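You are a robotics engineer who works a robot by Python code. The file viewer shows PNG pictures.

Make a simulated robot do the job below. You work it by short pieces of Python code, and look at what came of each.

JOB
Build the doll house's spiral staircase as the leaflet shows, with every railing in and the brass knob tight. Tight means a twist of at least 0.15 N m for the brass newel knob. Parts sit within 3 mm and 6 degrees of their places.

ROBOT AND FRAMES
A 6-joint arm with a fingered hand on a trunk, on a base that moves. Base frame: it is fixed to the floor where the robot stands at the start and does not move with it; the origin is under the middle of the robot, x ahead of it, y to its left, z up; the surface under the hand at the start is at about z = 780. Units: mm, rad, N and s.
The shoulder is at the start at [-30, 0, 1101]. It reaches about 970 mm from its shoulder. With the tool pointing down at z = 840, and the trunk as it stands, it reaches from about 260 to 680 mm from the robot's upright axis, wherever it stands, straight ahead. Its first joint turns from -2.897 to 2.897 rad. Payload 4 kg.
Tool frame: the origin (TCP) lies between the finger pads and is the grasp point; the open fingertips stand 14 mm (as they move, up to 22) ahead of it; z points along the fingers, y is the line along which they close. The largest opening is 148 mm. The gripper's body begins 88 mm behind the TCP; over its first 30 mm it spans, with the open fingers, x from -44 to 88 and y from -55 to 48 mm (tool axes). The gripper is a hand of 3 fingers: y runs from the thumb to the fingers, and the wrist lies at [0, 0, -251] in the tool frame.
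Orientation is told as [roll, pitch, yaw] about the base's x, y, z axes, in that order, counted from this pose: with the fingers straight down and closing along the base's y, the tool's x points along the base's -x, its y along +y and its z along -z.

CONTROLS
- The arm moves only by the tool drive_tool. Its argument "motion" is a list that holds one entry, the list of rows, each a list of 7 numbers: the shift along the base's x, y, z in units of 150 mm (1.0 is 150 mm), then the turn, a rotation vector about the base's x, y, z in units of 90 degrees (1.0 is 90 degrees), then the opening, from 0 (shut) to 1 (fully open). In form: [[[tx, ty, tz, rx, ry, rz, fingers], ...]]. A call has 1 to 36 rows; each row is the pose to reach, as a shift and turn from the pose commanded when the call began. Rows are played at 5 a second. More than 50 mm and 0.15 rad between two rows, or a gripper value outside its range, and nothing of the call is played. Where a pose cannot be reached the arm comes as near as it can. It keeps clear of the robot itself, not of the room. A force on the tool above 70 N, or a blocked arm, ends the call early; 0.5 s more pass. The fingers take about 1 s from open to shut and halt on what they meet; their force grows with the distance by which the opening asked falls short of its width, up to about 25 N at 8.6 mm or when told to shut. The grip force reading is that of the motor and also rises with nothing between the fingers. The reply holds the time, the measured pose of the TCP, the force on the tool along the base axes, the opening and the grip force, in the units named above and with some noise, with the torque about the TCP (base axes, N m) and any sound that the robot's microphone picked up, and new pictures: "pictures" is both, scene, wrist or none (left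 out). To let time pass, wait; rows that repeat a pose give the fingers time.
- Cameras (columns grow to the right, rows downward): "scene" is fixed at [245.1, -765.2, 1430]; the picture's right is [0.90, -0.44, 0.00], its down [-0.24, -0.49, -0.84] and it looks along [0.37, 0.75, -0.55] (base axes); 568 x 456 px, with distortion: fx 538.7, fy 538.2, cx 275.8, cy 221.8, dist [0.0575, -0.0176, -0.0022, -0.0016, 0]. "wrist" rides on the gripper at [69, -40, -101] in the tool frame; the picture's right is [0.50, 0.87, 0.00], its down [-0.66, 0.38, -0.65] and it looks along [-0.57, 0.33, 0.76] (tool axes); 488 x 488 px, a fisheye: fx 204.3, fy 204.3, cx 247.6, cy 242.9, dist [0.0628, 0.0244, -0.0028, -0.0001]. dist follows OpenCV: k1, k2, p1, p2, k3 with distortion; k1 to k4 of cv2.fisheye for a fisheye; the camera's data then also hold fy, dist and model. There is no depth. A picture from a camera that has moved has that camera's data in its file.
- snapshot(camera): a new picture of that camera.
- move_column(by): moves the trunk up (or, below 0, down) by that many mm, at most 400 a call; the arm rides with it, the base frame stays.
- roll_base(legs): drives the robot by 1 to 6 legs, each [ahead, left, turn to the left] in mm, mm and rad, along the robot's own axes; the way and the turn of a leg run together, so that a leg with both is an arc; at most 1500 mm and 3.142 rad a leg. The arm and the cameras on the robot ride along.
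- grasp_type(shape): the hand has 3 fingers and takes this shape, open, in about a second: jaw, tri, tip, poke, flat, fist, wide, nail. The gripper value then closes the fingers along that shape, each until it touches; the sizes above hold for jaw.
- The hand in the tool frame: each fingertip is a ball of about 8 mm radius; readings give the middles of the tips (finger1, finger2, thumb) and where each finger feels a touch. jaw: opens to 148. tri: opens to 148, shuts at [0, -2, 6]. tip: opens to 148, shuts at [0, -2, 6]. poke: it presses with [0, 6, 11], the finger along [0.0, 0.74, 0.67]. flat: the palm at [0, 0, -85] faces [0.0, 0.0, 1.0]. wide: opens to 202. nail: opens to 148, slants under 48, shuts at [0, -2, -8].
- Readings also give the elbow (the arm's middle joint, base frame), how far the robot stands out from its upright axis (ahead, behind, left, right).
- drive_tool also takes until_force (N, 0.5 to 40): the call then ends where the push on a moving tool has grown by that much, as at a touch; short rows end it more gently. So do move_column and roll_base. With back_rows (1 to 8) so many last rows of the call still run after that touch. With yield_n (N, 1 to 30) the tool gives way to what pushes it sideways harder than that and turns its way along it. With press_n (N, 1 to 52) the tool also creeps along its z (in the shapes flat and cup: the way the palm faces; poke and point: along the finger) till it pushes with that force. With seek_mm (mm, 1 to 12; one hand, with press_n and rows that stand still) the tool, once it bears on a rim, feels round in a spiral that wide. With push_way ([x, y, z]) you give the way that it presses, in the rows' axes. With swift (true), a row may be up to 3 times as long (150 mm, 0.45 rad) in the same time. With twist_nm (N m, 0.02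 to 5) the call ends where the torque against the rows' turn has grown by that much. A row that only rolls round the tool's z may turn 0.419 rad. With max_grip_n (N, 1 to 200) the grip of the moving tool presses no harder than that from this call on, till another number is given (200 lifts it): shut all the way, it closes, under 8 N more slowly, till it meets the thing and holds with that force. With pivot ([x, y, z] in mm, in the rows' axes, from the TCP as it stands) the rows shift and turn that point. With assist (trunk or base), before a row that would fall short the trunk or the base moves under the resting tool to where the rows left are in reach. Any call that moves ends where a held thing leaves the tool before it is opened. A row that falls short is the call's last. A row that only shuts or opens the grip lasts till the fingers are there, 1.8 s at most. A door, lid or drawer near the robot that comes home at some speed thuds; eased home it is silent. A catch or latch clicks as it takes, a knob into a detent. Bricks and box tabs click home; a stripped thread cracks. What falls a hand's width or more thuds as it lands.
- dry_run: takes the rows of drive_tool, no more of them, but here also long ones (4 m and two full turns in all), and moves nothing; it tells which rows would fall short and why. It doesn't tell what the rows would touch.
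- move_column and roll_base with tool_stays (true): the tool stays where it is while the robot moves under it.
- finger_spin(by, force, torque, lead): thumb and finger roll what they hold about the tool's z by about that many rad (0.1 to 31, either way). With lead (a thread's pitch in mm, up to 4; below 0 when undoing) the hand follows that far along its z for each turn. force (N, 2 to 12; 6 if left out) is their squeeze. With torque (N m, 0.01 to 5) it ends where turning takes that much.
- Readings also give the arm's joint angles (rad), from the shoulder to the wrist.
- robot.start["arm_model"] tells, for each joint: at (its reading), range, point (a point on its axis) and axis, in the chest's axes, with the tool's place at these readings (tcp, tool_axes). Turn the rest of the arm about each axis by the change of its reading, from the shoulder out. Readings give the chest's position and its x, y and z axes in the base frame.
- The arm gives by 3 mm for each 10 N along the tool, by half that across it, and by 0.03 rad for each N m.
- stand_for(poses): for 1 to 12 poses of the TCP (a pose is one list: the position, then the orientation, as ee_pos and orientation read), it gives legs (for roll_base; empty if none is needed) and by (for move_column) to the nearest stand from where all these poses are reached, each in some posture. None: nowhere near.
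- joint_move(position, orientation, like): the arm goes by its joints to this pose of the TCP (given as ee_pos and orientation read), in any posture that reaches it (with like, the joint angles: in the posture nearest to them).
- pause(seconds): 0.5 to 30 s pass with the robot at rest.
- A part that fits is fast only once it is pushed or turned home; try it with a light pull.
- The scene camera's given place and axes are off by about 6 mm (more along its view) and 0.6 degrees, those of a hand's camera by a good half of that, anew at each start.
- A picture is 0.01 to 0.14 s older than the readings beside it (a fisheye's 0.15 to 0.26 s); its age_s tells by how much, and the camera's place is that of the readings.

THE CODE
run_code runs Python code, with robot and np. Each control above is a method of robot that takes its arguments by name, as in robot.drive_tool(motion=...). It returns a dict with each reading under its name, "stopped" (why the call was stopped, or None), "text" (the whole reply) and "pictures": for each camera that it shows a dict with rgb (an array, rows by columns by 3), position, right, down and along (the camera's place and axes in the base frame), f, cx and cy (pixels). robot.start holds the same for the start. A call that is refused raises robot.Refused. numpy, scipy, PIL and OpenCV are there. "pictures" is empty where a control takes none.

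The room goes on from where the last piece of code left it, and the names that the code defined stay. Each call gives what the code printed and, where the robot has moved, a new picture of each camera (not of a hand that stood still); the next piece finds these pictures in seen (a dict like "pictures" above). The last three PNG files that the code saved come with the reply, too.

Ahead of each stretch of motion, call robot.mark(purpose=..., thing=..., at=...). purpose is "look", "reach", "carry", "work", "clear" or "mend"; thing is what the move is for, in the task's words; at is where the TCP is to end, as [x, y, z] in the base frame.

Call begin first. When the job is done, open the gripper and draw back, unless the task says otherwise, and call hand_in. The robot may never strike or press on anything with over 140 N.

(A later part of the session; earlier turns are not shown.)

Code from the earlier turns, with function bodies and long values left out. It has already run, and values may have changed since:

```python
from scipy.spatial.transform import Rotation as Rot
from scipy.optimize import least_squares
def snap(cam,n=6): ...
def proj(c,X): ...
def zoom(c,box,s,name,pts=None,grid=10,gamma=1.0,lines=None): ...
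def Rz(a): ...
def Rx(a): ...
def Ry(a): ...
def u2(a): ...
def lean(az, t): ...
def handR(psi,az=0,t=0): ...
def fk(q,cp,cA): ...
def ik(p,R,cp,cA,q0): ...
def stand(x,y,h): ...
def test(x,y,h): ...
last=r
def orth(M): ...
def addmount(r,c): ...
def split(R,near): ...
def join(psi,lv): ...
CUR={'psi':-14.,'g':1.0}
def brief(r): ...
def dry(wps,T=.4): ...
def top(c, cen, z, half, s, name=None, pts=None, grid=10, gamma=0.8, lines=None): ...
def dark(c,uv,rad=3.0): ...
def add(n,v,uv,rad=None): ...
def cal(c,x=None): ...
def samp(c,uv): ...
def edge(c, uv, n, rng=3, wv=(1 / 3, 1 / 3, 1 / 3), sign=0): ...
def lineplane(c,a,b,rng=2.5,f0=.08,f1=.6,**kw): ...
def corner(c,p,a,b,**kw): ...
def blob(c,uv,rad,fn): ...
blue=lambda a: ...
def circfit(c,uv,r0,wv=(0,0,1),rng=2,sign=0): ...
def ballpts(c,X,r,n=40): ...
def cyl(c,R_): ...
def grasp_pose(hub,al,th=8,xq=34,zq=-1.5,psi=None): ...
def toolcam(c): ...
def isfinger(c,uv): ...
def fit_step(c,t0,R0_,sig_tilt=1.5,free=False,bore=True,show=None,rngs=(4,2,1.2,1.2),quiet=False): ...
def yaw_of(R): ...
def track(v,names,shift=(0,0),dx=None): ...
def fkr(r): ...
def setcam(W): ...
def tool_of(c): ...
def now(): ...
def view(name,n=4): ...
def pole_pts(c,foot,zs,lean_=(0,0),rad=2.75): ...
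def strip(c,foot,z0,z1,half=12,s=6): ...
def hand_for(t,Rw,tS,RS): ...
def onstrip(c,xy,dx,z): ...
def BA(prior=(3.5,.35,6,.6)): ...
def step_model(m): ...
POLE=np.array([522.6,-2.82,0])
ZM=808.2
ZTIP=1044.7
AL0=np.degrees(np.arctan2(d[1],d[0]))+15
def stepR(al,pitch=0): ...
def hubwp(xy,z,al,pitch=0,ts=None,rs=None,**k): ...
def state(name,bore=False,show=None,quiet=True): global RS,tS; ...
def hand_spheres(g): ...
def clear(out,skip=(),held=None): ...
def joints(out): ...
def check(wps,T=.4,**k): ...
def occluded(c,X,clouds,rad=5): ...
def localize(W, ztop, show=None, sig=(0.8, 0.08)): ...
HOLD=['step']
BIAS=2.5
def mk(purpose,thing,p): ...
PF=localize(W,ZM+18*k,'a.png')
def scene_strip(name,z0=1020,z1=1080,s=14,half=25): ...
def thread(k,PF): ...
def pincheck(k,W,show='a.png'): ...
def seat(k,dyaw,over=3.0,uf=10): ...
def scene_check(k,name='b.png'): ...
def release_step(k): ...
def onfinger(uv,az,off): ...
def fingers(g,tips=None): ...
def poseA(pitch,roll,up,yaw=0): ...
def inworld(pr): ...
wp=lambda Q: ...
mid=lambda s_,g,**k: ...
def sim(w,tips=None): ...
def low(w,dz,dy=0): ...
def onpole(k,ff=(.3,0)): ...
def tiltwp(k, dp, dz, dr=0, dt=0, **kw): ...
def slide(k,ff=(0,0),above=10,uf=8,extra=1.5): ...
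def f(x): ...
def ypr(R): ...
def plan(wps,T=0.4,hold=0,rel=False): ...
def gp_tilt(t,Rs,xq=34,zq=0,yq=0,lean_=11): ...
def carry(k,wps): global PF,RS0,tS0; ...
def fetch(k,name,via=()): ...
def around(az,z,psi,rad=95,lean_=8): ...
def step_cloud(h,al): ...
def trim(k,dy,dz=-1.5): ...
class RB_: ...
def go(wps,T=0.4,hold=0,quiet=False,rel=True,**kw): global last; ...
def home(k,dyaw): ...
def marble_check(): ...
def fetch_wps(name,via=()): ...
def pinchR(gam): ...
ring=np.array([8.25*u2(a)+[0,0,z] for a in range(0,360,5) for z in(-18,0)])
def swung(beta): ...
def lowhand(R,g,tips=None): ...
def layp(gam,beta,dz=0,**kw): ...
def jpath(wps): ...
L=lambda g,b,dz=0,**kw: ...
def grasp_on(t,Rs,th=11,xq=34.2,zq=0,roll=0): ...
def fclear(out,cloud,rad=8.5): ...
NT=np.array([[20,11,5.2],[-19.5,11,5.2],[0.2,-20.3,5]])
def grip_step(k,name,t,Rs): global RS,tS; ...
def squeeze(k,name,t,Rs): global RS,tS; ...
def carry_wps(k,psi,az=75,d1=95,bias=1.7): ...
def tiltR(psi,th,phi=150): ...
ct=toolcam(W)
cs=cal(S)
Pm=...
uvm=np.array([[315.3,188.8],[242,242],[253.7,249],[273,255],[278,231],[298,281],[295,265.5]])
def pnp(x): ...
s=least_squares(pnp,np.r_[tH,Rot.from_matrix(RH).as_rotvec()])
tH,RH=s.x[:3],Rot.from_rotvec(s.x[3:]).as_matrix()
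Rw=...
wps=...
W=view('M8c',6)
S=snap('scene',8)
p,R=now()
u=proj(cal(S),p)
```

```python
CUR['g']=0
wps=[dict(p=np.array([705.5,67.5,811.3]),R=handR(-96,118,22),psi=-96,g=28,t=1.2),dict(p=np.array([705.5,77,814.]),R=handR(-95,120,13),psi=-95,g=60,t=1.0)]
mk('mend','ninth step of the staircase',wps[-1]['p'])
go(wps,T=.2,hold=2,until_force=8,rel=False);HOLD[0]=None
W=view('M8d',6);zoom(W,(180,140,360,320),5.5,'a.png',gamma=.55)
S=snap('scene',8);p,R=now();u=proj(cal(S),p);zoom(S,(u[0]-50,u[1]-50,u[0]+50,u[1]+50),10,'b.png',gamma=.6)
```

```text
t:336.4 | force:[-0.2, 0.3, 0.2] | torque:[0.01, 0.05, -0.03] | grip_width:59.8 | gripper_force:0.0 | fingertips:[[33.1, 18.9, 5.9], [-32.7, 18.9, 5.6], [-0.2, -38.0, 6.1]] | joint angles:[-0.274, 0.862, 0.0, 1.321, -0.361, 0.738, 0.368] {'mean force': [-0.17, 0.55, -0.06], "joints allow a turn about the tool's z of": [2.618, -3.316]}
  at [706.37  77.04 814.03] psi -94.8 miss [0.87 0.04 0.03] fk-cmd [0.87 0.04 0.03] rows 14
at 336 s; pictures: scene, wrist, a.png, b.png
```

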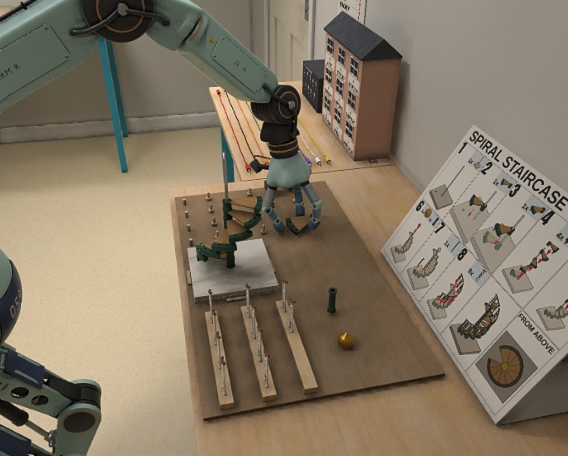

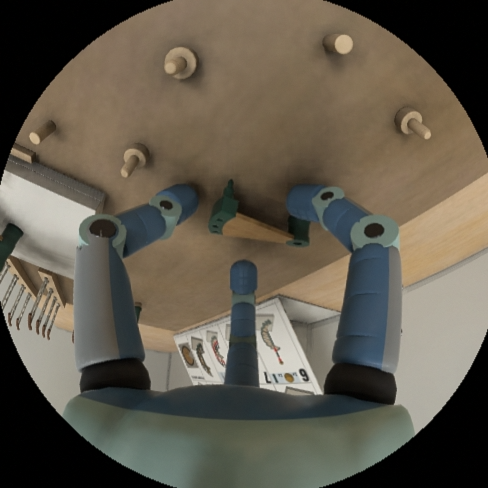

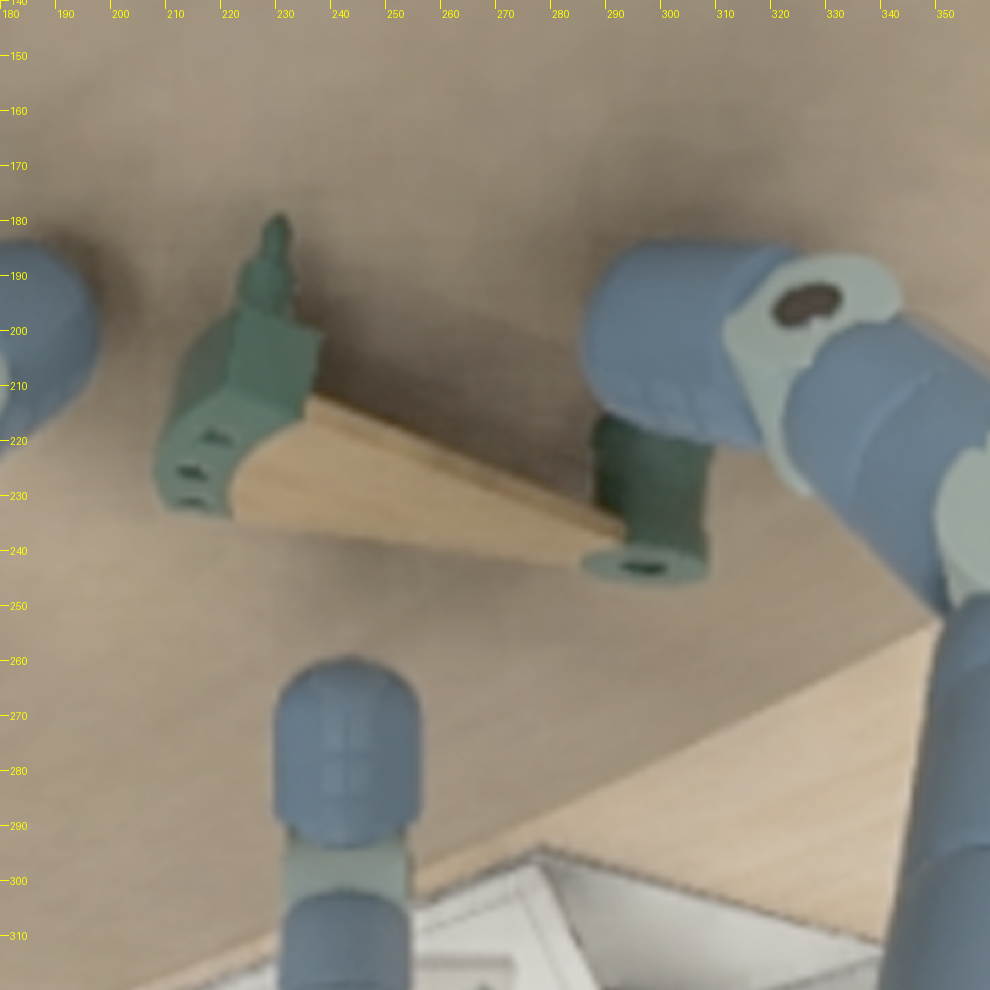

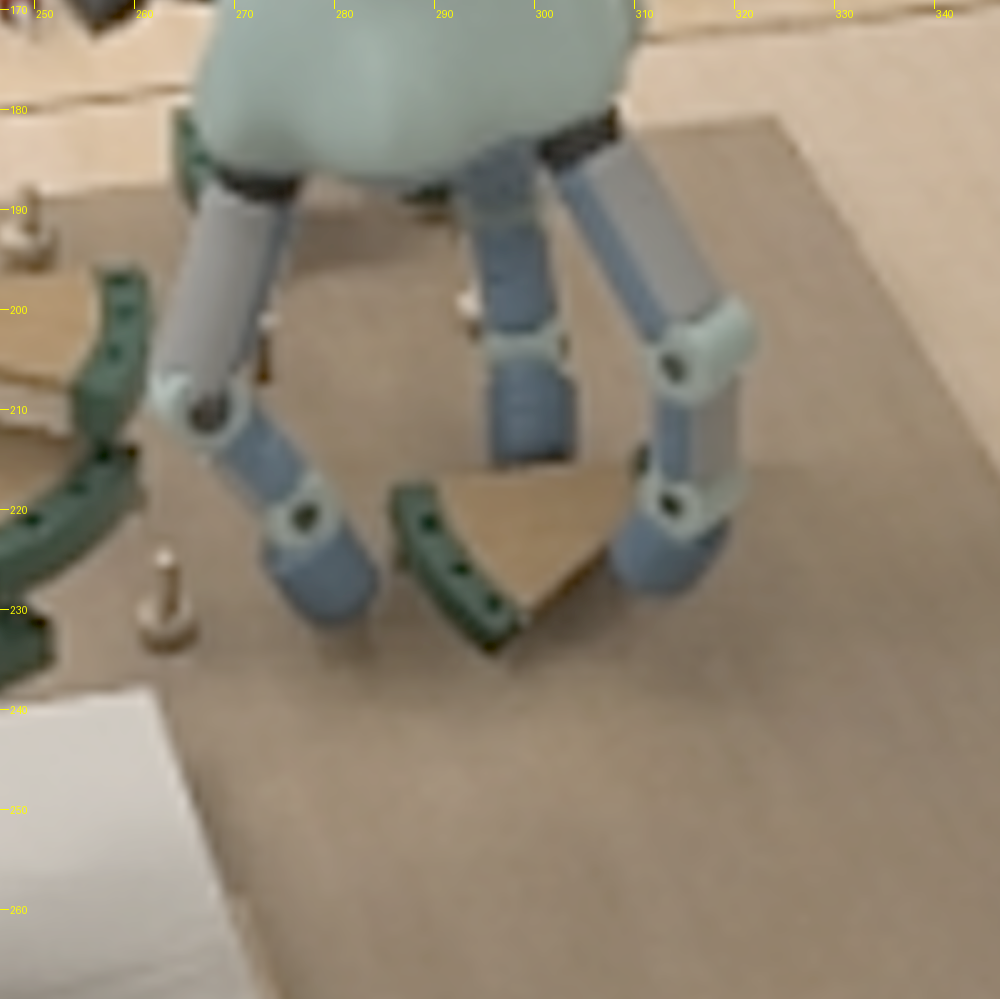

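```python
cw=cal(W);cs=cal(S)
Rrest=Rz(-174.66)@np.array([[-.99,-.11,-.05],[.12,-.93,-.35],[0,0,0]])
n_=np.array([-.068,-.372,.926]);n_/=np.linalg.norm(n_);x_=u2(175.0);x_[2]=-(x_[:2]@n_[:2])/n_[2];x_/=np.linalg.norm(x_);Rrest=Rz(-175)@np.array([x_,np.cross(n_,x_),n_]).T
Pm=np.array([[0,0,0],56.6*u2(-9),56.6*u2(4.05),56.6*u2(15.05),56.6*u2(-15)+[0,0,-24.5],61.5*u2(-20),52*u2(-20)])
uvm=np.array([[297.2,242.9],[219.4,219.5],[215,225.7],[215,231.2],[230.8,178.8],[222,209.5],[234.5,216]]);uvs=np.array([[289.6,221.4],[292.7,225.9],[296,229.6]])
def pnp(x):
    Rr=Rz(x[3])@Rrest
    return np.r_[((proj(cw,x[:3]+Pm@Rr.T)-uvm)*np.array([1,1,1,1,.5,.5,.5])[:,None]).ravel(),(proj(cs,x[:3]+Pm[1:4]@Rr.T)-uvs-x[4:]).ravel(),(x[4:]-[0,-.8])*1.5,(x[2]-809.2)*2]
s=least_squares(pnp,np.r_[745,70,809,185,0,0]);print(s.x,s.fun)
t,Rs=s.x[:3],Rz(s.x[3])@Rrest
sc=step_cloud(np.zeros(3),0)@Rs.T+t
pg,Rg=grasp_on(t,Rs,zq=-.9,roll=-.5);print(pg,split(Rg,-95)[0],np.degrees(split(Rg,-95)[1]),(pg+NT@Rg.T)[:,2],((pg+NT@Rg.T-t)@Rs)[:,2])
p,R=now();ps=split(Rg,-95)[0]
wps=[dict(p=.5*(pg+p)+[0,0,2],R=join(.5*(ps+CUR['psi']),.5*(split(Rg,-95)[1]+split(R,-95)[1])),psi=-92,g=58,w=.4,v=30),dict(p=pg+[0,0,2.5],R=Rg,psi=ps,g=48,w=.3,v=20),dict(p=pg+[0,0,.5],g=41,t=.4)]
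rows,out=plan(wps,.3);print(fclear(out,sc));check(wps)
```

```text
[748.11  76.96 809.43 186.26   0.14  -0.21] [-0.03  0.37  0.03 -0.51  0.15 -0.18  0.39 -0.36  0.19 -0.08 -1.05  0.43  0.22  0.31  0.2   0.45  0.03  0.53  0.09  0.34  0.22  0.88  0.45]
[700.25  70.75 809.88] -85.51591194013348 [ 23.71 -10.84   0.  ] [815.24 800.07 801.14] [-0.34 -0.69 -6.29]
[[18.5 18.4 12.6  7.5]
 [17.9 17.5 12.7  7.5]
 [17.3 16.6 13.   7.3]
 [16.7 15.7 13.2  7.1]
 [16.  14.7 13.4  6.7]
 [14.9 13.5 13.2  6.2]
 [13.7 12.2 13.   5.7]
 [12.5 10.9 12.6  5.2]
 [11.5  9.7 12.2  4.5]
 [10.2  8.5 11.8  3.3]
 [ 8.3  7.1 10.6  2.5]
 [ 6.3  5.7  9.3  1.9]
 [ 5.5  5.1  8.7  1.7]]
rows 14 {} J5 -0.34..0.66 J6min 0.65 J7 -0.79..0.34 J4min 1.33 err 0.0 maxdq 0.15
at 336 s; pictures: none, as the robot has not moved
```

```python
mk('mend','ninth step of the staircase',pg)
go(wps,T=.3,hold=2,until_force=6,rel=False)
W=view('M8e',6);t,Rs=fit_step(cal(W),t,Rs,sig_tilt=1);p,R=now();h=R.T@(t-p)
print(t,yaw_of(Rs),Rs[:,2],'hub',h,'tips',(((p+NT@R.T)-t)@Rs).round(2),(p+NT@R.T)[:,2])
```

```text
t:339.9 | force:[0.2, -0.4, -0.3] | torque:[0.01, -0.01, -0.01] | grip_width:40.7 | gripper_force:0.0 | fingertips:[[24.4, 13.8, 6.4], [-23.5, 13.8, 6.1], [-0.3, -28.3, 5.5]] | joint angles:[-0.016, 0.878, 0.0, 1.356, 0.658, 0.773, -0.791] {'mean force': [-0.26, -0.39, 0.54], 'touch': [None, None, [-5.3, -30.7, 14.9]], "joints allow a turn about the tool's z of": [3.665, -2.094]}
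  at [700.71  70.57 810.45] psi -85.5 miss [ 0.46 -0.17  0.07] fk-cmd [ 0.46 -0.17  0.07] rows 15
step fit d [ 0.41  0.24 -0.81 -0.17 -0.36  0.23] sd [0.2  0.08 0.23 0.25 0.2  0.17] n 57 rms 0.12 holes [-0.12 -0.11 -0.31 -0.02  0.1  -0.01 -0.13 -0.03] {}
[748.52  77.2  808.62] 186.59921065483567 [ 0.01 -0.38  0.92] hub [-0.14 46.52 13.04] tips [[ 36.29 -20.27   0.77]
 [ 36.44  19.23   0.62]
 [ 67.09  -0.61  -5.27]] [815.78 800.67 801.7 ]
at 340 s; pictures: scene, wrist
```

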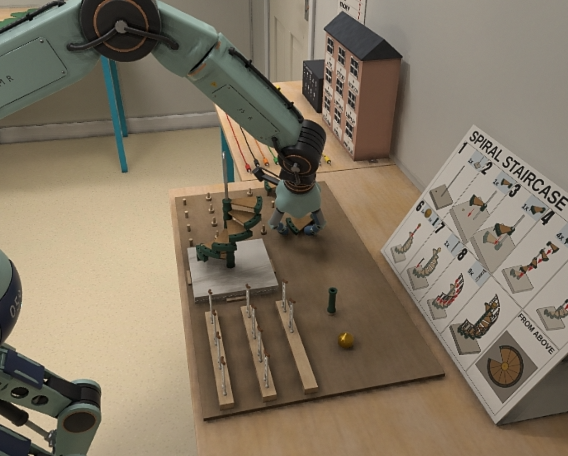

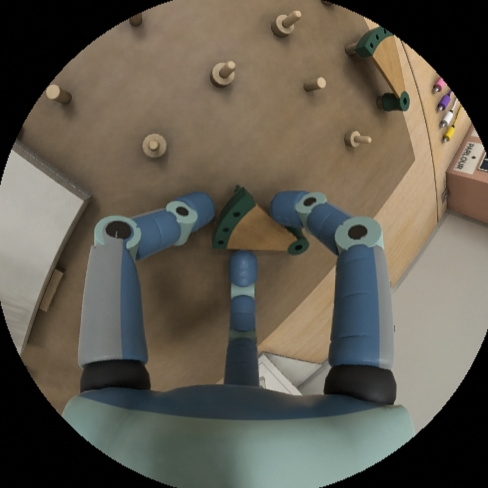

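```python
p,R=now()
go([dict(p=p+[0,0,-1.1],t=.2),dict(g=36,t=.2)],T=.01,hold=2,until_force=6,max_grip_n=9)
W=view('M8g',6);t,Rs=fit_step(cal(W),t,Rs,sig_tilt=2);p,R=now();h=R.T@(t-p)
print(t,yaw_of(Rs),Rs[:,2],'hub',h,'tips',(((p+NT@R.T)-t)@Rs).round(2),(p+NT@R.T)[:,2])
```

```text
t:341.4 | force:[-1.0, -1.1, 2.2] | torque:[0.04, 0.04, 0.01] | grip_width:36.1 | gripper_force:0.1 | fingertips:[[22.7, 14.0, 5.9], [-22.9, 12.6, 6.0], [0.1, -25.4, 6.5]] | joint angles:[-0.016, 0.878, 0.0, 1.356, 0.658, 0.773, -0.791] {'mean force': [-0.04, 0.16, 1.3], 'touch': [None, [-23.8, 7.7, 14.9], [-5.1, -27.6, 15.8]], "joints allow a turn about the tool's z of": [3.665, -2.094]}
  at [700.63  70.57 810.52] psi -85.5 miss [-0.07 -0.    1.17] fk-cmd [ 0.3  -0.14  1.22] rows 5
step fit d [-1.03 -0.85  0.55  0.13 -0.46  0.93] sd [0.19 0.08 0.22 0.27 0.22 0.18] n 52 rms 0.14 holes [-0.23 -0.06 -0.24 -0.06 -0.06 -0.1  -0.12 -0.07] {}
[747.5   76.36 809.17] 187.63087274194342 [ 0.02 -0.38  0.93] hub [-0.62 45.66 12.1 ] tips [[ 34.92 -21.32  -0.22]
 [ 35.7   18.18  -0.46]
 [ 65.98  -2.17  -6.56]] [815.85 800.74 801.76]
at 341 s; pictures: scene, wrist
```

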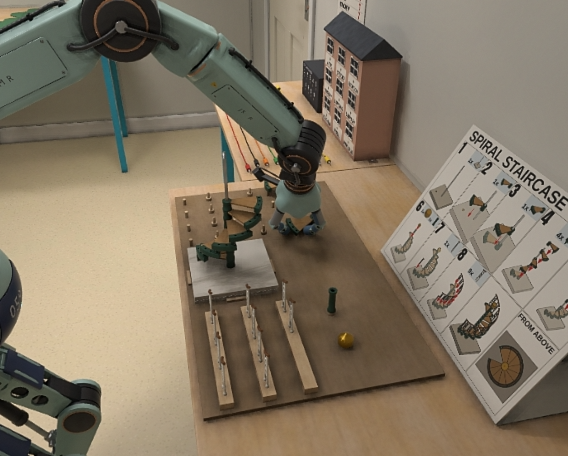

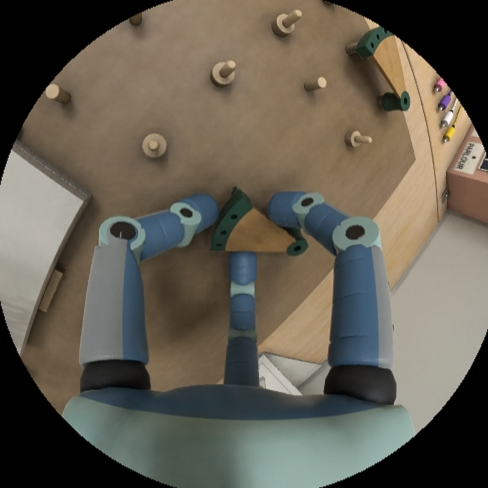

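```python
go([dict(g=0)],T=.01,hold=2,max_grip_n=9);p,R=now();tS,RS=R.T@(t-p),R.T@Rs
state('G8c',bore=True);print(((NT-tS)@RS).round(2))
```

```text
t:342.6 | force:[-0.3, -0.1, 0.2] | torque:[0.0, -0.01, -0.02] | grip_width:30.6 | gripper_force:9.1 | fingertips:[[19.3, 10.9, 6.3], [-20.1, 10.8, 6.3], [0.7, -22.2, 6.0]] | joint angles:[-0.016, 0.88, 0.0, 1.356, 0.66, 0.771, -0.791] {'mean force': [0.05, -0.17, 1.26], 'touch': [[15.6, 9.6, 4.9], [-15.3, 9.5, 6.0], [0.3, -16.3, 7.2]], "joints allow a turn about the tool's z of": [3.665, -2.094]}
  at [700.74  70.63 809.29] psi -85.6 miss [ 0.1   0.06 -1.23] fk-cmd [ 0.4  -0.09 -0.01] rows 4
  in hand [-0.61 45.85 10.77] hub(fk) [747.55  75.79 809.15] yaw 186.52 pitch -2.72 roll -21.72
[[ 35.07 -20.96  -0.88]
 [ 35.46  18.54  -1.03]
 [ 66.06  -1.48  -6.54]]
at 343 s; pictures: scene, wrist
```

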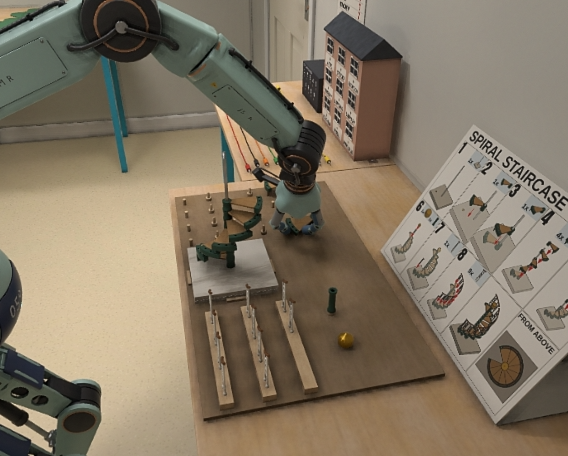

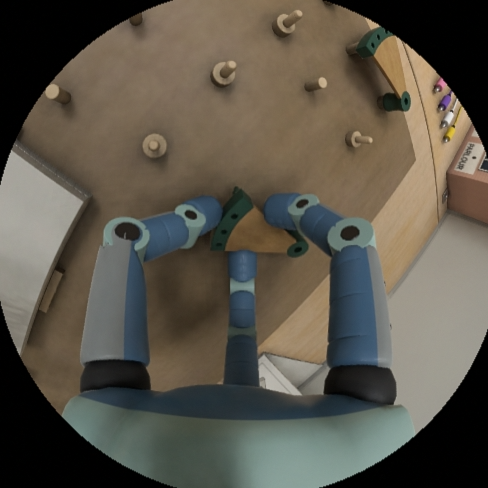

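```python
HOLD[0]='step';k=8;al=AL0+240;p,R=now()
wps=[dict(p=p+[0,0,12],v=40),hubwp([730,70],870,165,BIAS,psi=-105,v=130,w=.6),hubwp(POLE+85*u2(15),ZTIP+30,al+36,1.5,psi=-233),hubwp(POLE+18*u2(15),ZTIP+35,al,1.5,psi=-269,v=150),hubwp(np.array([522.3,-.9]),ZTIP+23,al-.3+.6,1.5,v=50)]
check(wps,held=step_cloud(np.zeros(3),0)@RS.T+tS)
carry(8,wps);print(((NT-tS)@RS).round(2))
r=robot.snapshot(camera='wrist');print([k_ for k_ in r])
```

```text
rows 32 {'pole': (5.8, 31.0)} J5 -0.13..0.66 J6min 0.68 J7 -0.79..2.95 J4min 1.15 err 0.0 maxdq 0.24
32 {'pole': (5.8, 31.0)} J5 -0.13..0.66 J6min 0.68 J7 -0.79..2.95 J4min 1.15 err 0.0 maxdq 0.24
t:349.4 | force:[0.4, 0.6, 0.9] | torque:[0.01, -0.01, 0.0] | grip_width:31.1 | gripper_force:5.9 | fingertips:[[20.0, 11.7, 6.2], [-20.4, 11.7, 6.1], [0.7, -22.2, 6.0]] | joint angles:[-0.054, 0.365, 0.0, 1.422, -0.045, 1.356, 2.944] {'mean force': [0.07, 0.0, -0.26], 'touch': [[15.3, 11.6, 4.4], [-15.3, 10.4, 4.6], [-0.1, -16.5, 6.5]], "joints allow a turn about the tool's z of": [0.0, -5.934]}
  at [ 569.99   -0.78 1071.4 ] psi -268.9 miss [ 0.94 -0.19  0.35] fk-cmd [ 0.94 -0.19  0.35] rows 34
  in hand [-0.95 46.93 11.41] hub(fk) [ 521.84   -0.81 1067.51] yaw 1.88 pitch 1.71 roll -0.26
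  tips [[35.3, -21.4, -1.5], [35.8, 19.0, -1.3], [68.9, -2.5, -7.6]]
  pole in fk frame [ 520.99   -0.94 1043.99] n 53 7 x [-0.35 -0.75 -2.23 -0.15 -0.02 -0.  ]
  hub bottom [ 522.38   -0.87 1049.51]
[[ 36.19 -21.41  -0.63]
 [ 36.69  18.09  -0.58]
 [ 67.23  -1.99  -6.25]]
['stopped', 'text', 'taken', 'pictures']
at 349 s; pictures: scene, wrist, a.png, b.png
```

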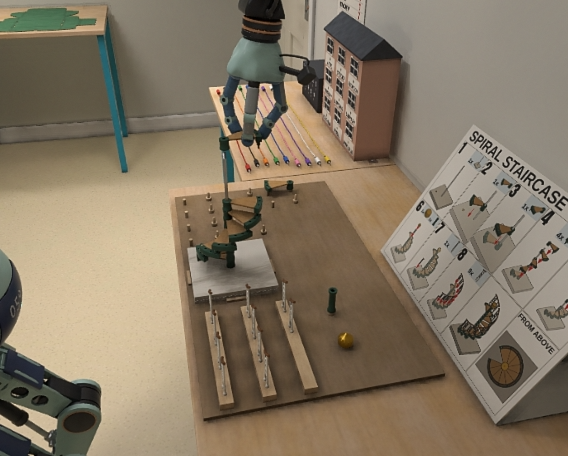

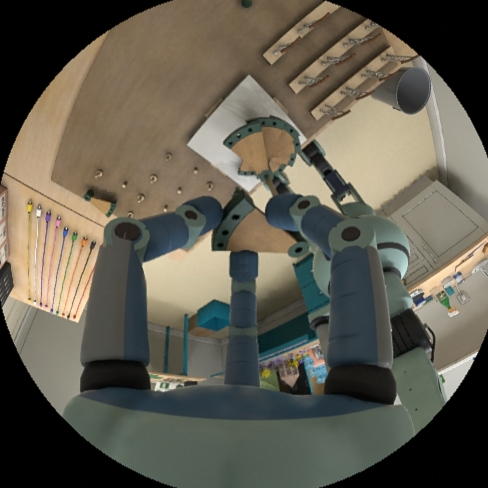

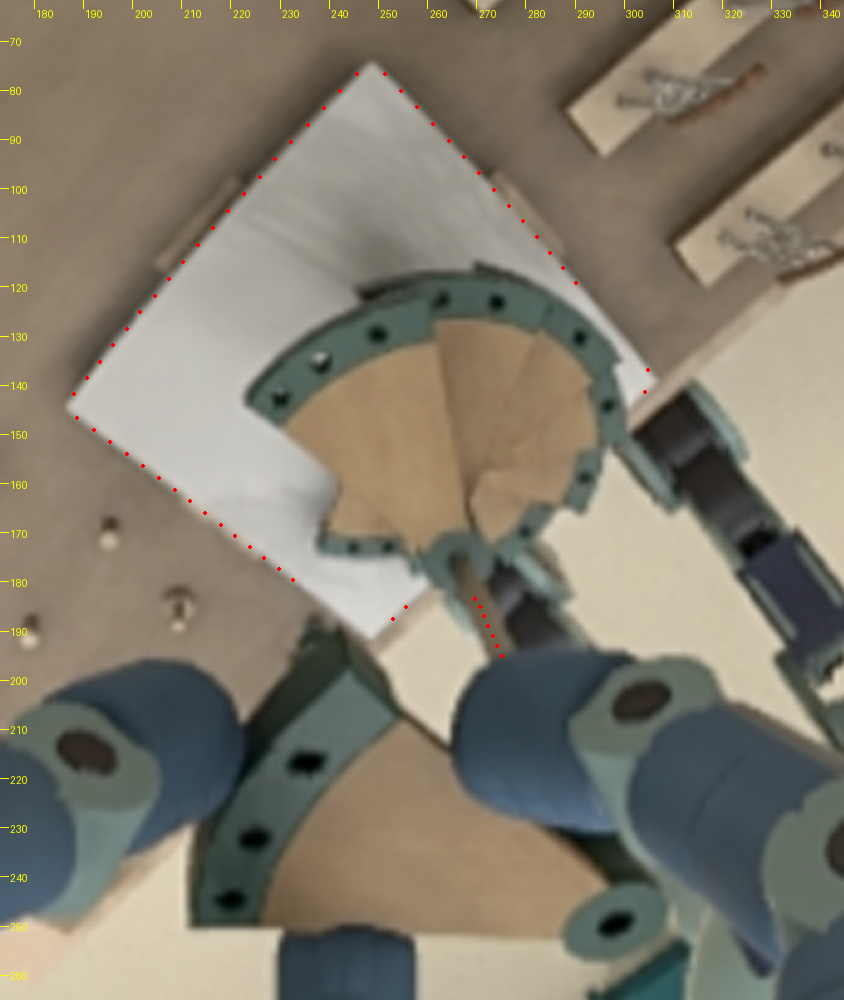

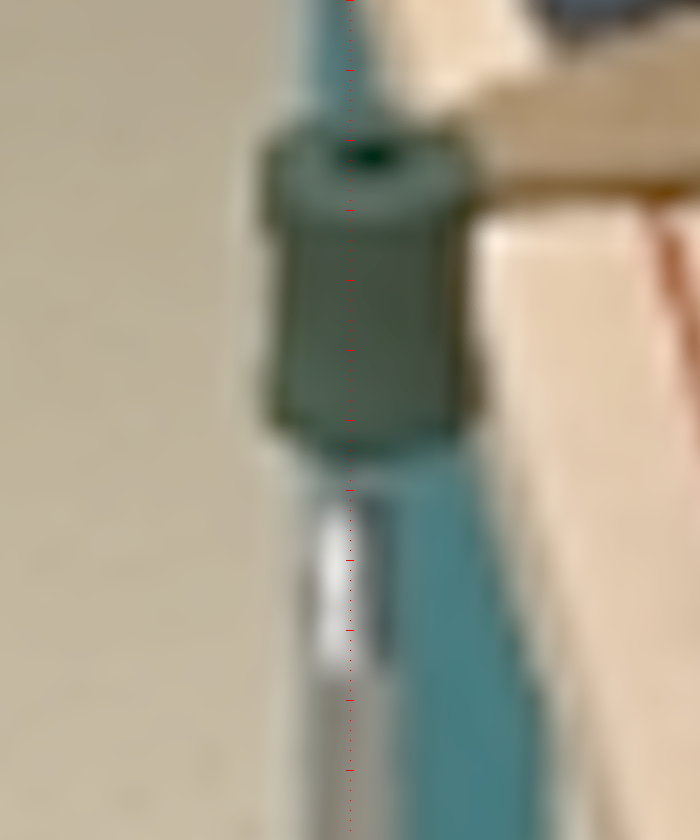

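```python
mk('carry','ninth step of the staircase',hubwp(PF,ZM+18*9,al,BIAS)['p'])
p,R=now();go([dict(p=p+[-1.1,0,-3],t=.3)],T=.2,hold=2,quiet=True)
W=state('T8b',bore=True);tS0,RS0=tS.copy(),RS.copy();PF=localize(W,ZM+18*8);p,R=now();print('  hub bottom',p+R@(tS+RS@[0,0,-18]));scene_strip('b.png')
```

```text
at [ 568.62   -1.51 1068.77] psi -268.9 miss [-0.27 -0.73  0.37] fk-cmd [ 0.49 -0.89  0.65] rows 5
  in hand [-0.67 46.6  10.14] hub(fk) [ 521.     -1.78 1066.04] yaw 2.01 pitch 0.30 roll 0.43
  pole in fk frame [ 521.41   -1.48 1044.85] n 53 7 x [-0.43 -0.68 -1.12 -0.23 -0.04 -0.01]
  hub bottom [ 521.09   -1.64 1048.04]
at 351 s; pictures: scene, wrist, b.png
```

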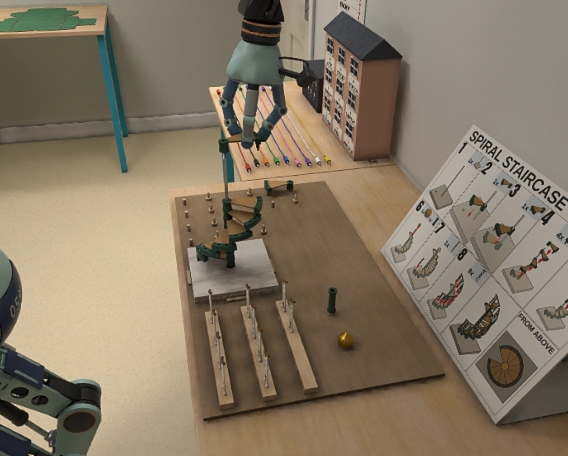

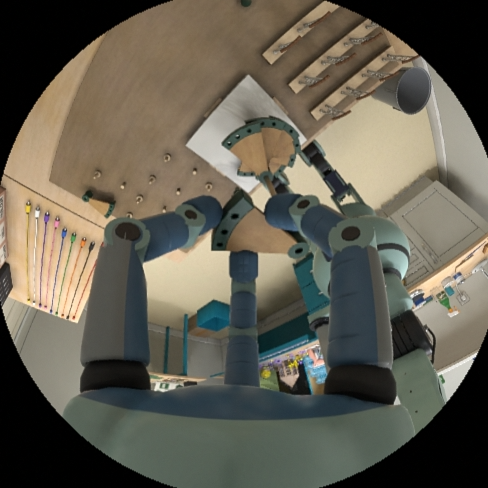

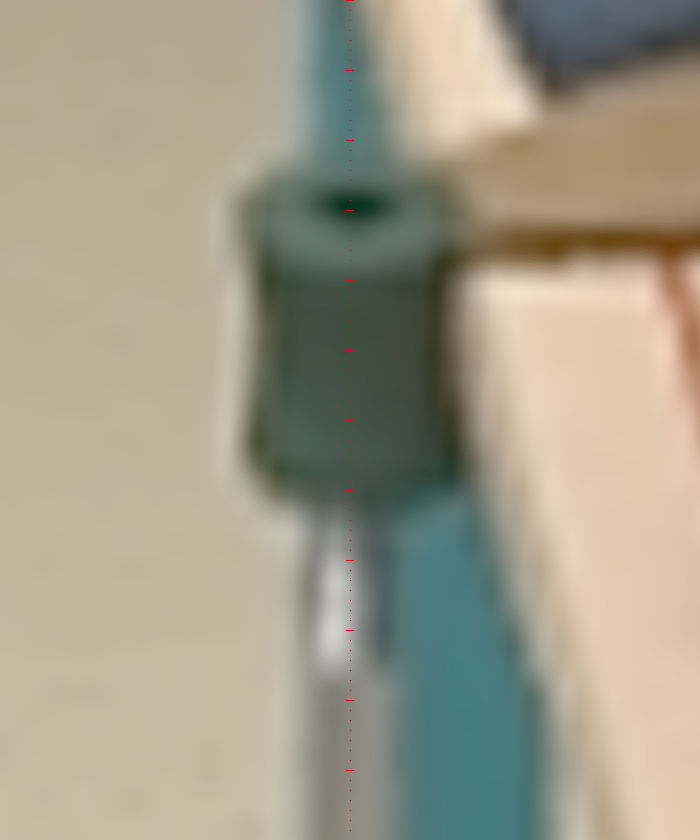

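```python
print(((NT-tS)@RS).round(2),last['gripper_force'],last['fingertips'])
go([tiltwp(8,.6,-6.2,-.1,0,v=12)],T=.2,hold=2,until_force=3)
W=state('U8');print(tS-tS0,((NT-tS)@RS).round(2));scene_strip('b.png')
```

```text
[[ 35.61 -21.23  -0.64]
 [ 36.22  18.26  -1.07]
 [ 66.83  -1.97  -5.71]] 6.3 [[20.0, 11.7, 6.2], [-20.4, 11.7, 6.1], [0.7, -22.2, 6.0]]
t:352.1 | force:[0.8, 0.5, 0.1] | torque:[0.01, 0.0, -0.02] | grip_width:31.1 | gripper_force:6.4 | fingertips:[[20.0, 11.7, 6.2], [-20.1, 11.7, 4.6], [0.2, -23.1, 6.3]] | joint angles:[-0.052, 0.361, 0.0, 1.454, -0.042, 1.321, 2.943] {'mean force': [0.65, -0.53, -0.66], 'touch': [[15.1, 10.0, 5.3], [-14.2, 10.4, 4.9], [0.2, -17.0, 7.8]], "joints allow a turn about the tool's z of": [0.0, -5.934]}
  at [ 568.04   -0.53 1062.55] psi -268.9 miss [-0.35  0.99 -0.52] fk-cmd [0.14 0.1  0.13] rows 6
  in hand [-0.19 46.18  9.75] hub(fk) [ 520.93   -1.25 1059.84] yaw 2.33 pitch 0.70 roll 0.20
[ 0.49 -0.42 -0.39] [[ 35.01 -20.94  -1.11]
 [ 35.85  18.55  -1.3 ]
 [ 66.34  -1.83  -6.08]]
at 352 s; pictures: scene, wrist, b.png
```

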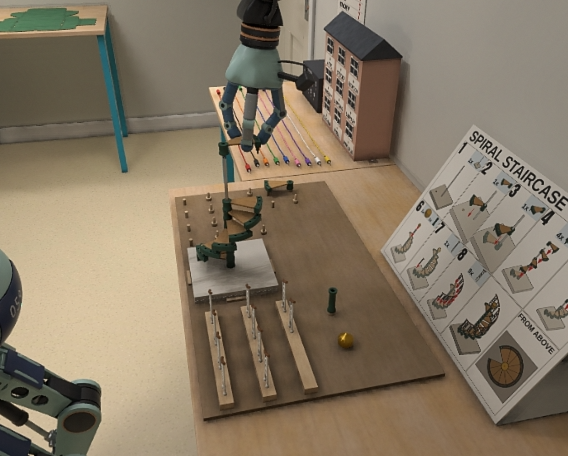

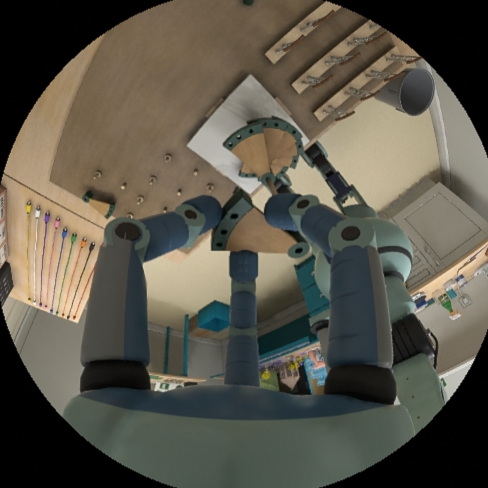

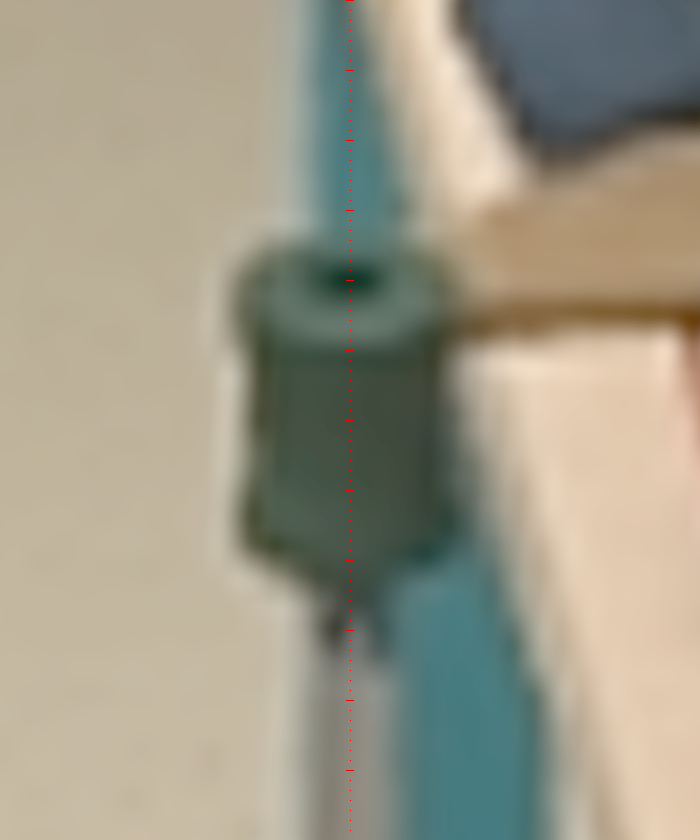

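```python
go([tiltwp(8,.3,-5,.25,-.2,v=9)],T=.2,hold=2,until_force=3)
W=state('U8b');print(tS-tS0,((NT-tS)@RS).round(2))
if last['stopped'] or np.linalg.norm(tS-tS0)>1.8: raise RuntimeError('thread')
d=tS-tS0
go([tiltwp(8,.5,-16,np.clip(-.4*d[1],-.4,.4),np.clip(-.3*d[0],-.4,.4),v=20)],T=.2,hold=2,until_force=4);W=state('U8c');print(tS-tS0,((NT-tS)@RS).round(2))
```

```text
t:353.7 | force:[0.2, -0.7, -0.4] | torque:[-0.03, 0.0, 0.01] | grip_width:31.6 | gripper_force:9.2 | fingertips:[[19.6, 11.9, 5.6], [-20.0, 12.1, 5.6], [0.0, -21.9, 5.0]] | joint angles:[-0.052, 0.36, 0.0, 1.468, -0.045, 1.299, 2.944] {'mean force': [0.36, 0.03, 0.14], 'touch': [[15.0, 10.9, 4.9], [-14.7, 10.5, 4.9], [-0.2, -16.3, 6.0]], "joints allow a turn about the tool's z of": [0.0, -5.934]}
  at [ 568.35   -1.24 1058.2 ] psi -268.9 miss [ 0.12 -0.52  0.4 ] fk-cmd [ 0.25 -0.42  0.53] rows 6
  in hand [-1.44 46.83  9.8 ] hub(fk) [ 520.58   -0.79 1055.12] yaw 1.82 pitch 0.84 roll -1.31
[-0.76  0.23 -0.34] [[ 35.87 -21.82  -1.43]
 [ 36.31  17.67  -0.75]
 [ 67.04  -2.3   -5.79]]
t:355.3 | force:[2.6, 0.4, 0.7] | torque:[0.0, 0.01, 0.02] | grip_width:31.5 | gripper_force:8.6 | fingertips:[[19.6, 11.9, 5.6], [-20.0, 12.1, 5.6], [0.0, -21.9, 5.0]] | joint angles:[-0.052, 0.368, 0.0, 1.503, -0.042, 1.25, 2.944] {'mean force': [1.91, -0.1, 0.47], 'touch': [[14.9, 10.2, 5.1], [-15.7, 10.3, 4.5], [0.4, -17.0, 5.9]], "joints allow a turn about the tool's z of": [0.0, -5.934]}
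  at [ 568.05   -0.13 1041.91] psi -268.8 miss [-0.1   0.89 -0.7 ] fk-cmd [ 0.15  0.47 -0.17] rows 7
  in hand [-0.68 46.27  8.5 ] hub(fk) [ 521.05   -0.44 1039.75] yaw 2.45 pitch -0.07 roll -1.08
[-0.01 -0.33 -1.64] [[ 34.94 -21.43  -1.8 ]
 [ 35.8   18.06  -1.18]
 [ 66.41  -2.25  -5.5 ]]
at 355 s; pictures: scene, wrist
```

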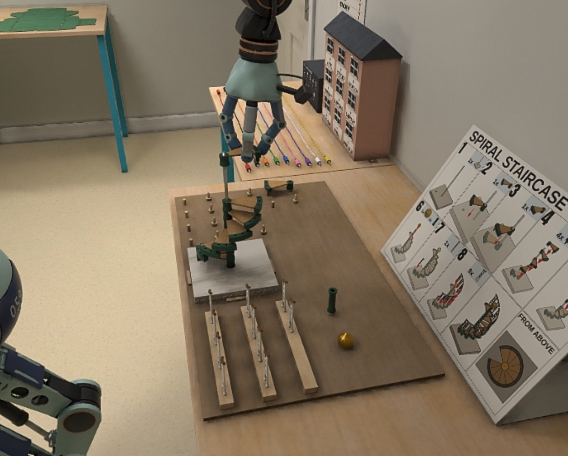

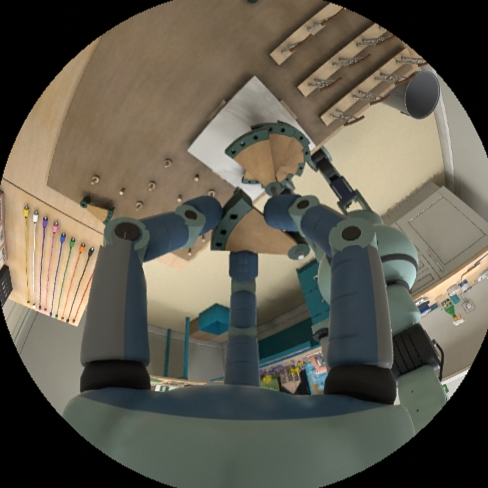

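```python
def slide(k,ff=(0,0),above=10,uf=8,extra=1.5,dyaw=0):
    al=AL0+30*k;p,R=now();h=p+R@tS;zt=ZM+18*(k+1)+above
    d_in=(tS-tS0)[1]+.13*(tS-tS0)[2];Fm=np.array(last.get('mean force',last['force']));dr=np.clip(.5*(-d_in+.5*(Fm@u2(al))),-1,1)
    dt=np.clip(.3*(tS-tS0)[0]*((R@[1,0,0])@u2(al+90)),-.6,.6);print('  side correction',round(dr,2),round(dt,2))
    w=tiltwp(k,extra,zt-h[2],dr,dt,v=90);Q=Rz(dyaw);w['p']=h+Q@(w['p']-h)+[ff[0],ff[1],0];w['R']=Q@w['R']
    r=go([tiltwp(k,.3,-4,dr,dt,t=.2),w],T=.2,hold=2,until_force=uf)
    return state(f'V{k}')
W=slide(8,(0,0),extra=1.2,dyaw=-1.1);print(((NT-tS)@RS).round(2))
dyaw=pincheck(8,W);print(dyaw)
```

```text
side correction 0.75 0.0
t:358.4 | force:[1.0, 0.4, 0.7] | torque:[0.02, 0.03, 0.03] | grip_width:30.9 | gripper_force:9.2 | fingertips:[[19.6, 11.9, 5.6], [-20.0, 12.1, 5.6], [0.0, -21.9, 5.0]] | joint angles:[-0.047, 0.421, 0.0, 1.595, -0.04, 1.084, 2.962] {'mean force': [1.25, -0.35, 0.32], 'touch': [[14.2, 10.7, 5.3], [-14.6, 11.2, 5.6], [0.0, -16.2, 6.2]], "joints allow a turn about the tool's z of": [0.0, -5.934]}
  at [568.38  -1.29 983.22] psi -269.9 miss [-0.17 -0.26 -0.12] fk-cmd [-0.01  0.2  -0.29] rows 8
  in hand [-0.46 46.53  8.09] hub(fk) [521.23  -0.98 980.48] yaw 1.31 pitch 0.54 roll -0.86
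[[ 35.2  -21.15  -1.71]
 [ 35.99  18.34  -1.34]
 [ 66.67  -1.94  -5.2 ]]
   lower hole [ 0.6  -1.59] r 57.49   lower hole [ 0.93 -1.69] r 57.24
   lower step yaw err [-0.71 -1.16] pin yaw err -0.27 pin above 5.0
-0.66442258759227
at 358 s; pictures: scene, wrist, a.png
```

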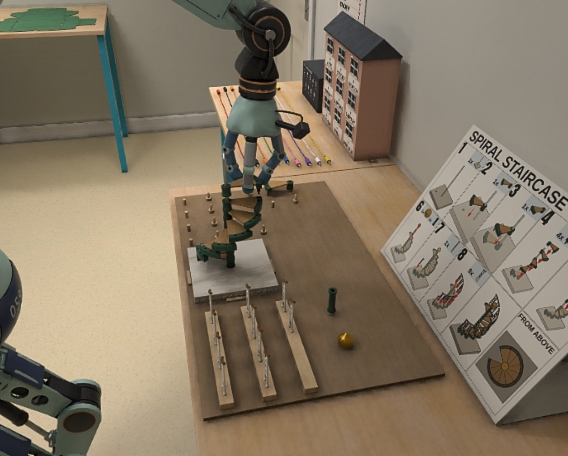

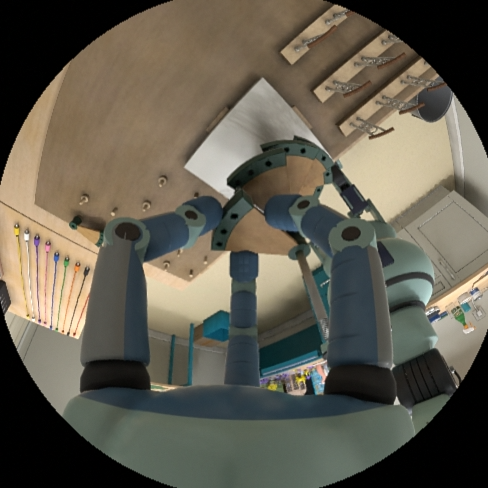

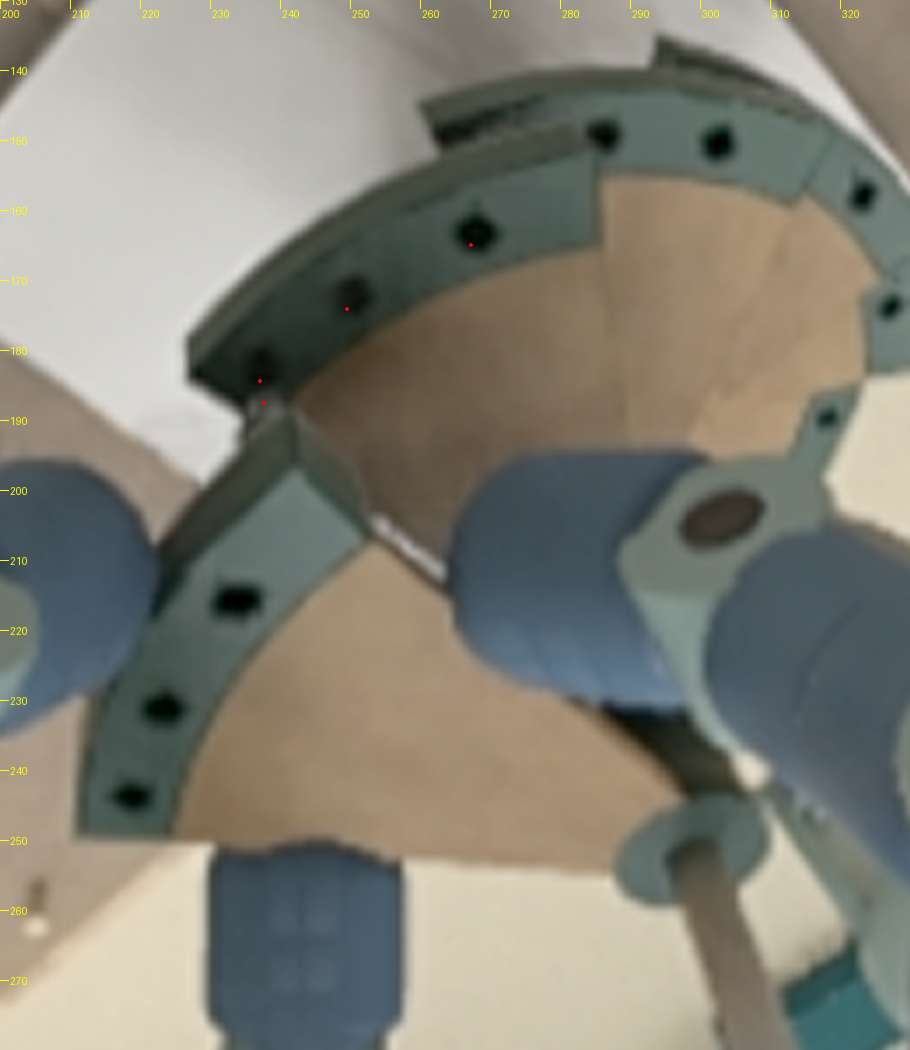

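```python
def home(k,dyaw,over=5):
    if abs(dyaw)>2.2: raise RuntimeError('yaw')
    W=seat(k,dyaw*.5,over=over);zoom(W,(200,140,330,280),7,'a.png',gamma=.7);scene_check(k);p,R=now();a=(p+R@tS)[2]-ZM-18*(k+1);print('  above seat %.2f'%a,((NT-tS)@RS).round(2))
    if a>0.5 or last.get('mean force',last['force'])[2]<1.2 and not last['stopped']: raise RuntimeError('not seated')
home(8,-.3)
```

```text
t:361.2 | force:[0.3, -0.1, 0.0] | torque:[0.01, -0.09, 0.01] | grip_width:28.8 | gripper_force:9.0 | fingertips:[[16.6, 9.8, 4.5], [-17.1, 10.3, 4.4], [0.2, -19.3, 3.8]] | joint angles:[-0.045, 0.44, 0.0, 1.613, -0.04, 1.045, 2.969] {'mean force': [0.14, -0.55, 0.58], 'touch': [[15.2, 10.2, 4.4], [-15.2, 8.8, 4.1], [0.6, -16.9, 3.3]], "joints allow a turn about the tool's z of": [0.0, -5.934]}
  at [567.94  -1.96 967.45] psi -270.3 miss [-0.44 -0.55 -0.49] fk-cmd [-0.46 -0.39 -0.72] rows 13
  in hand [-0.65 46.46  4.  ] hub(fk) [521.33  -1.08 968.67] yaw 0.87 pitch -1.45 roll -0.32
  above seat -1.53 [[ 34.8  -21.36  -4.27]
 [ 35.59  18.14  -4.27]
 [ 66.39  -2.19  -6.79]]
Traceback (most recent call last):
  File "code132", line 5, in <module>
    home(8,-.3)
    ~~~~^^^^^^^
  File "code132", line 4, in home
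    if a>0.5 or last.get('mean force',last['force'])[2]<1.2 and not last['stopped']: raise RuntimeError('not seated')
                                                                                     ^^^^^^^^^^^^^^^^^^^^^^^^^^^^^^^^
RuntimeError: not seated
at 362 s; pictures: scene, wrist, a.png, b.png
```

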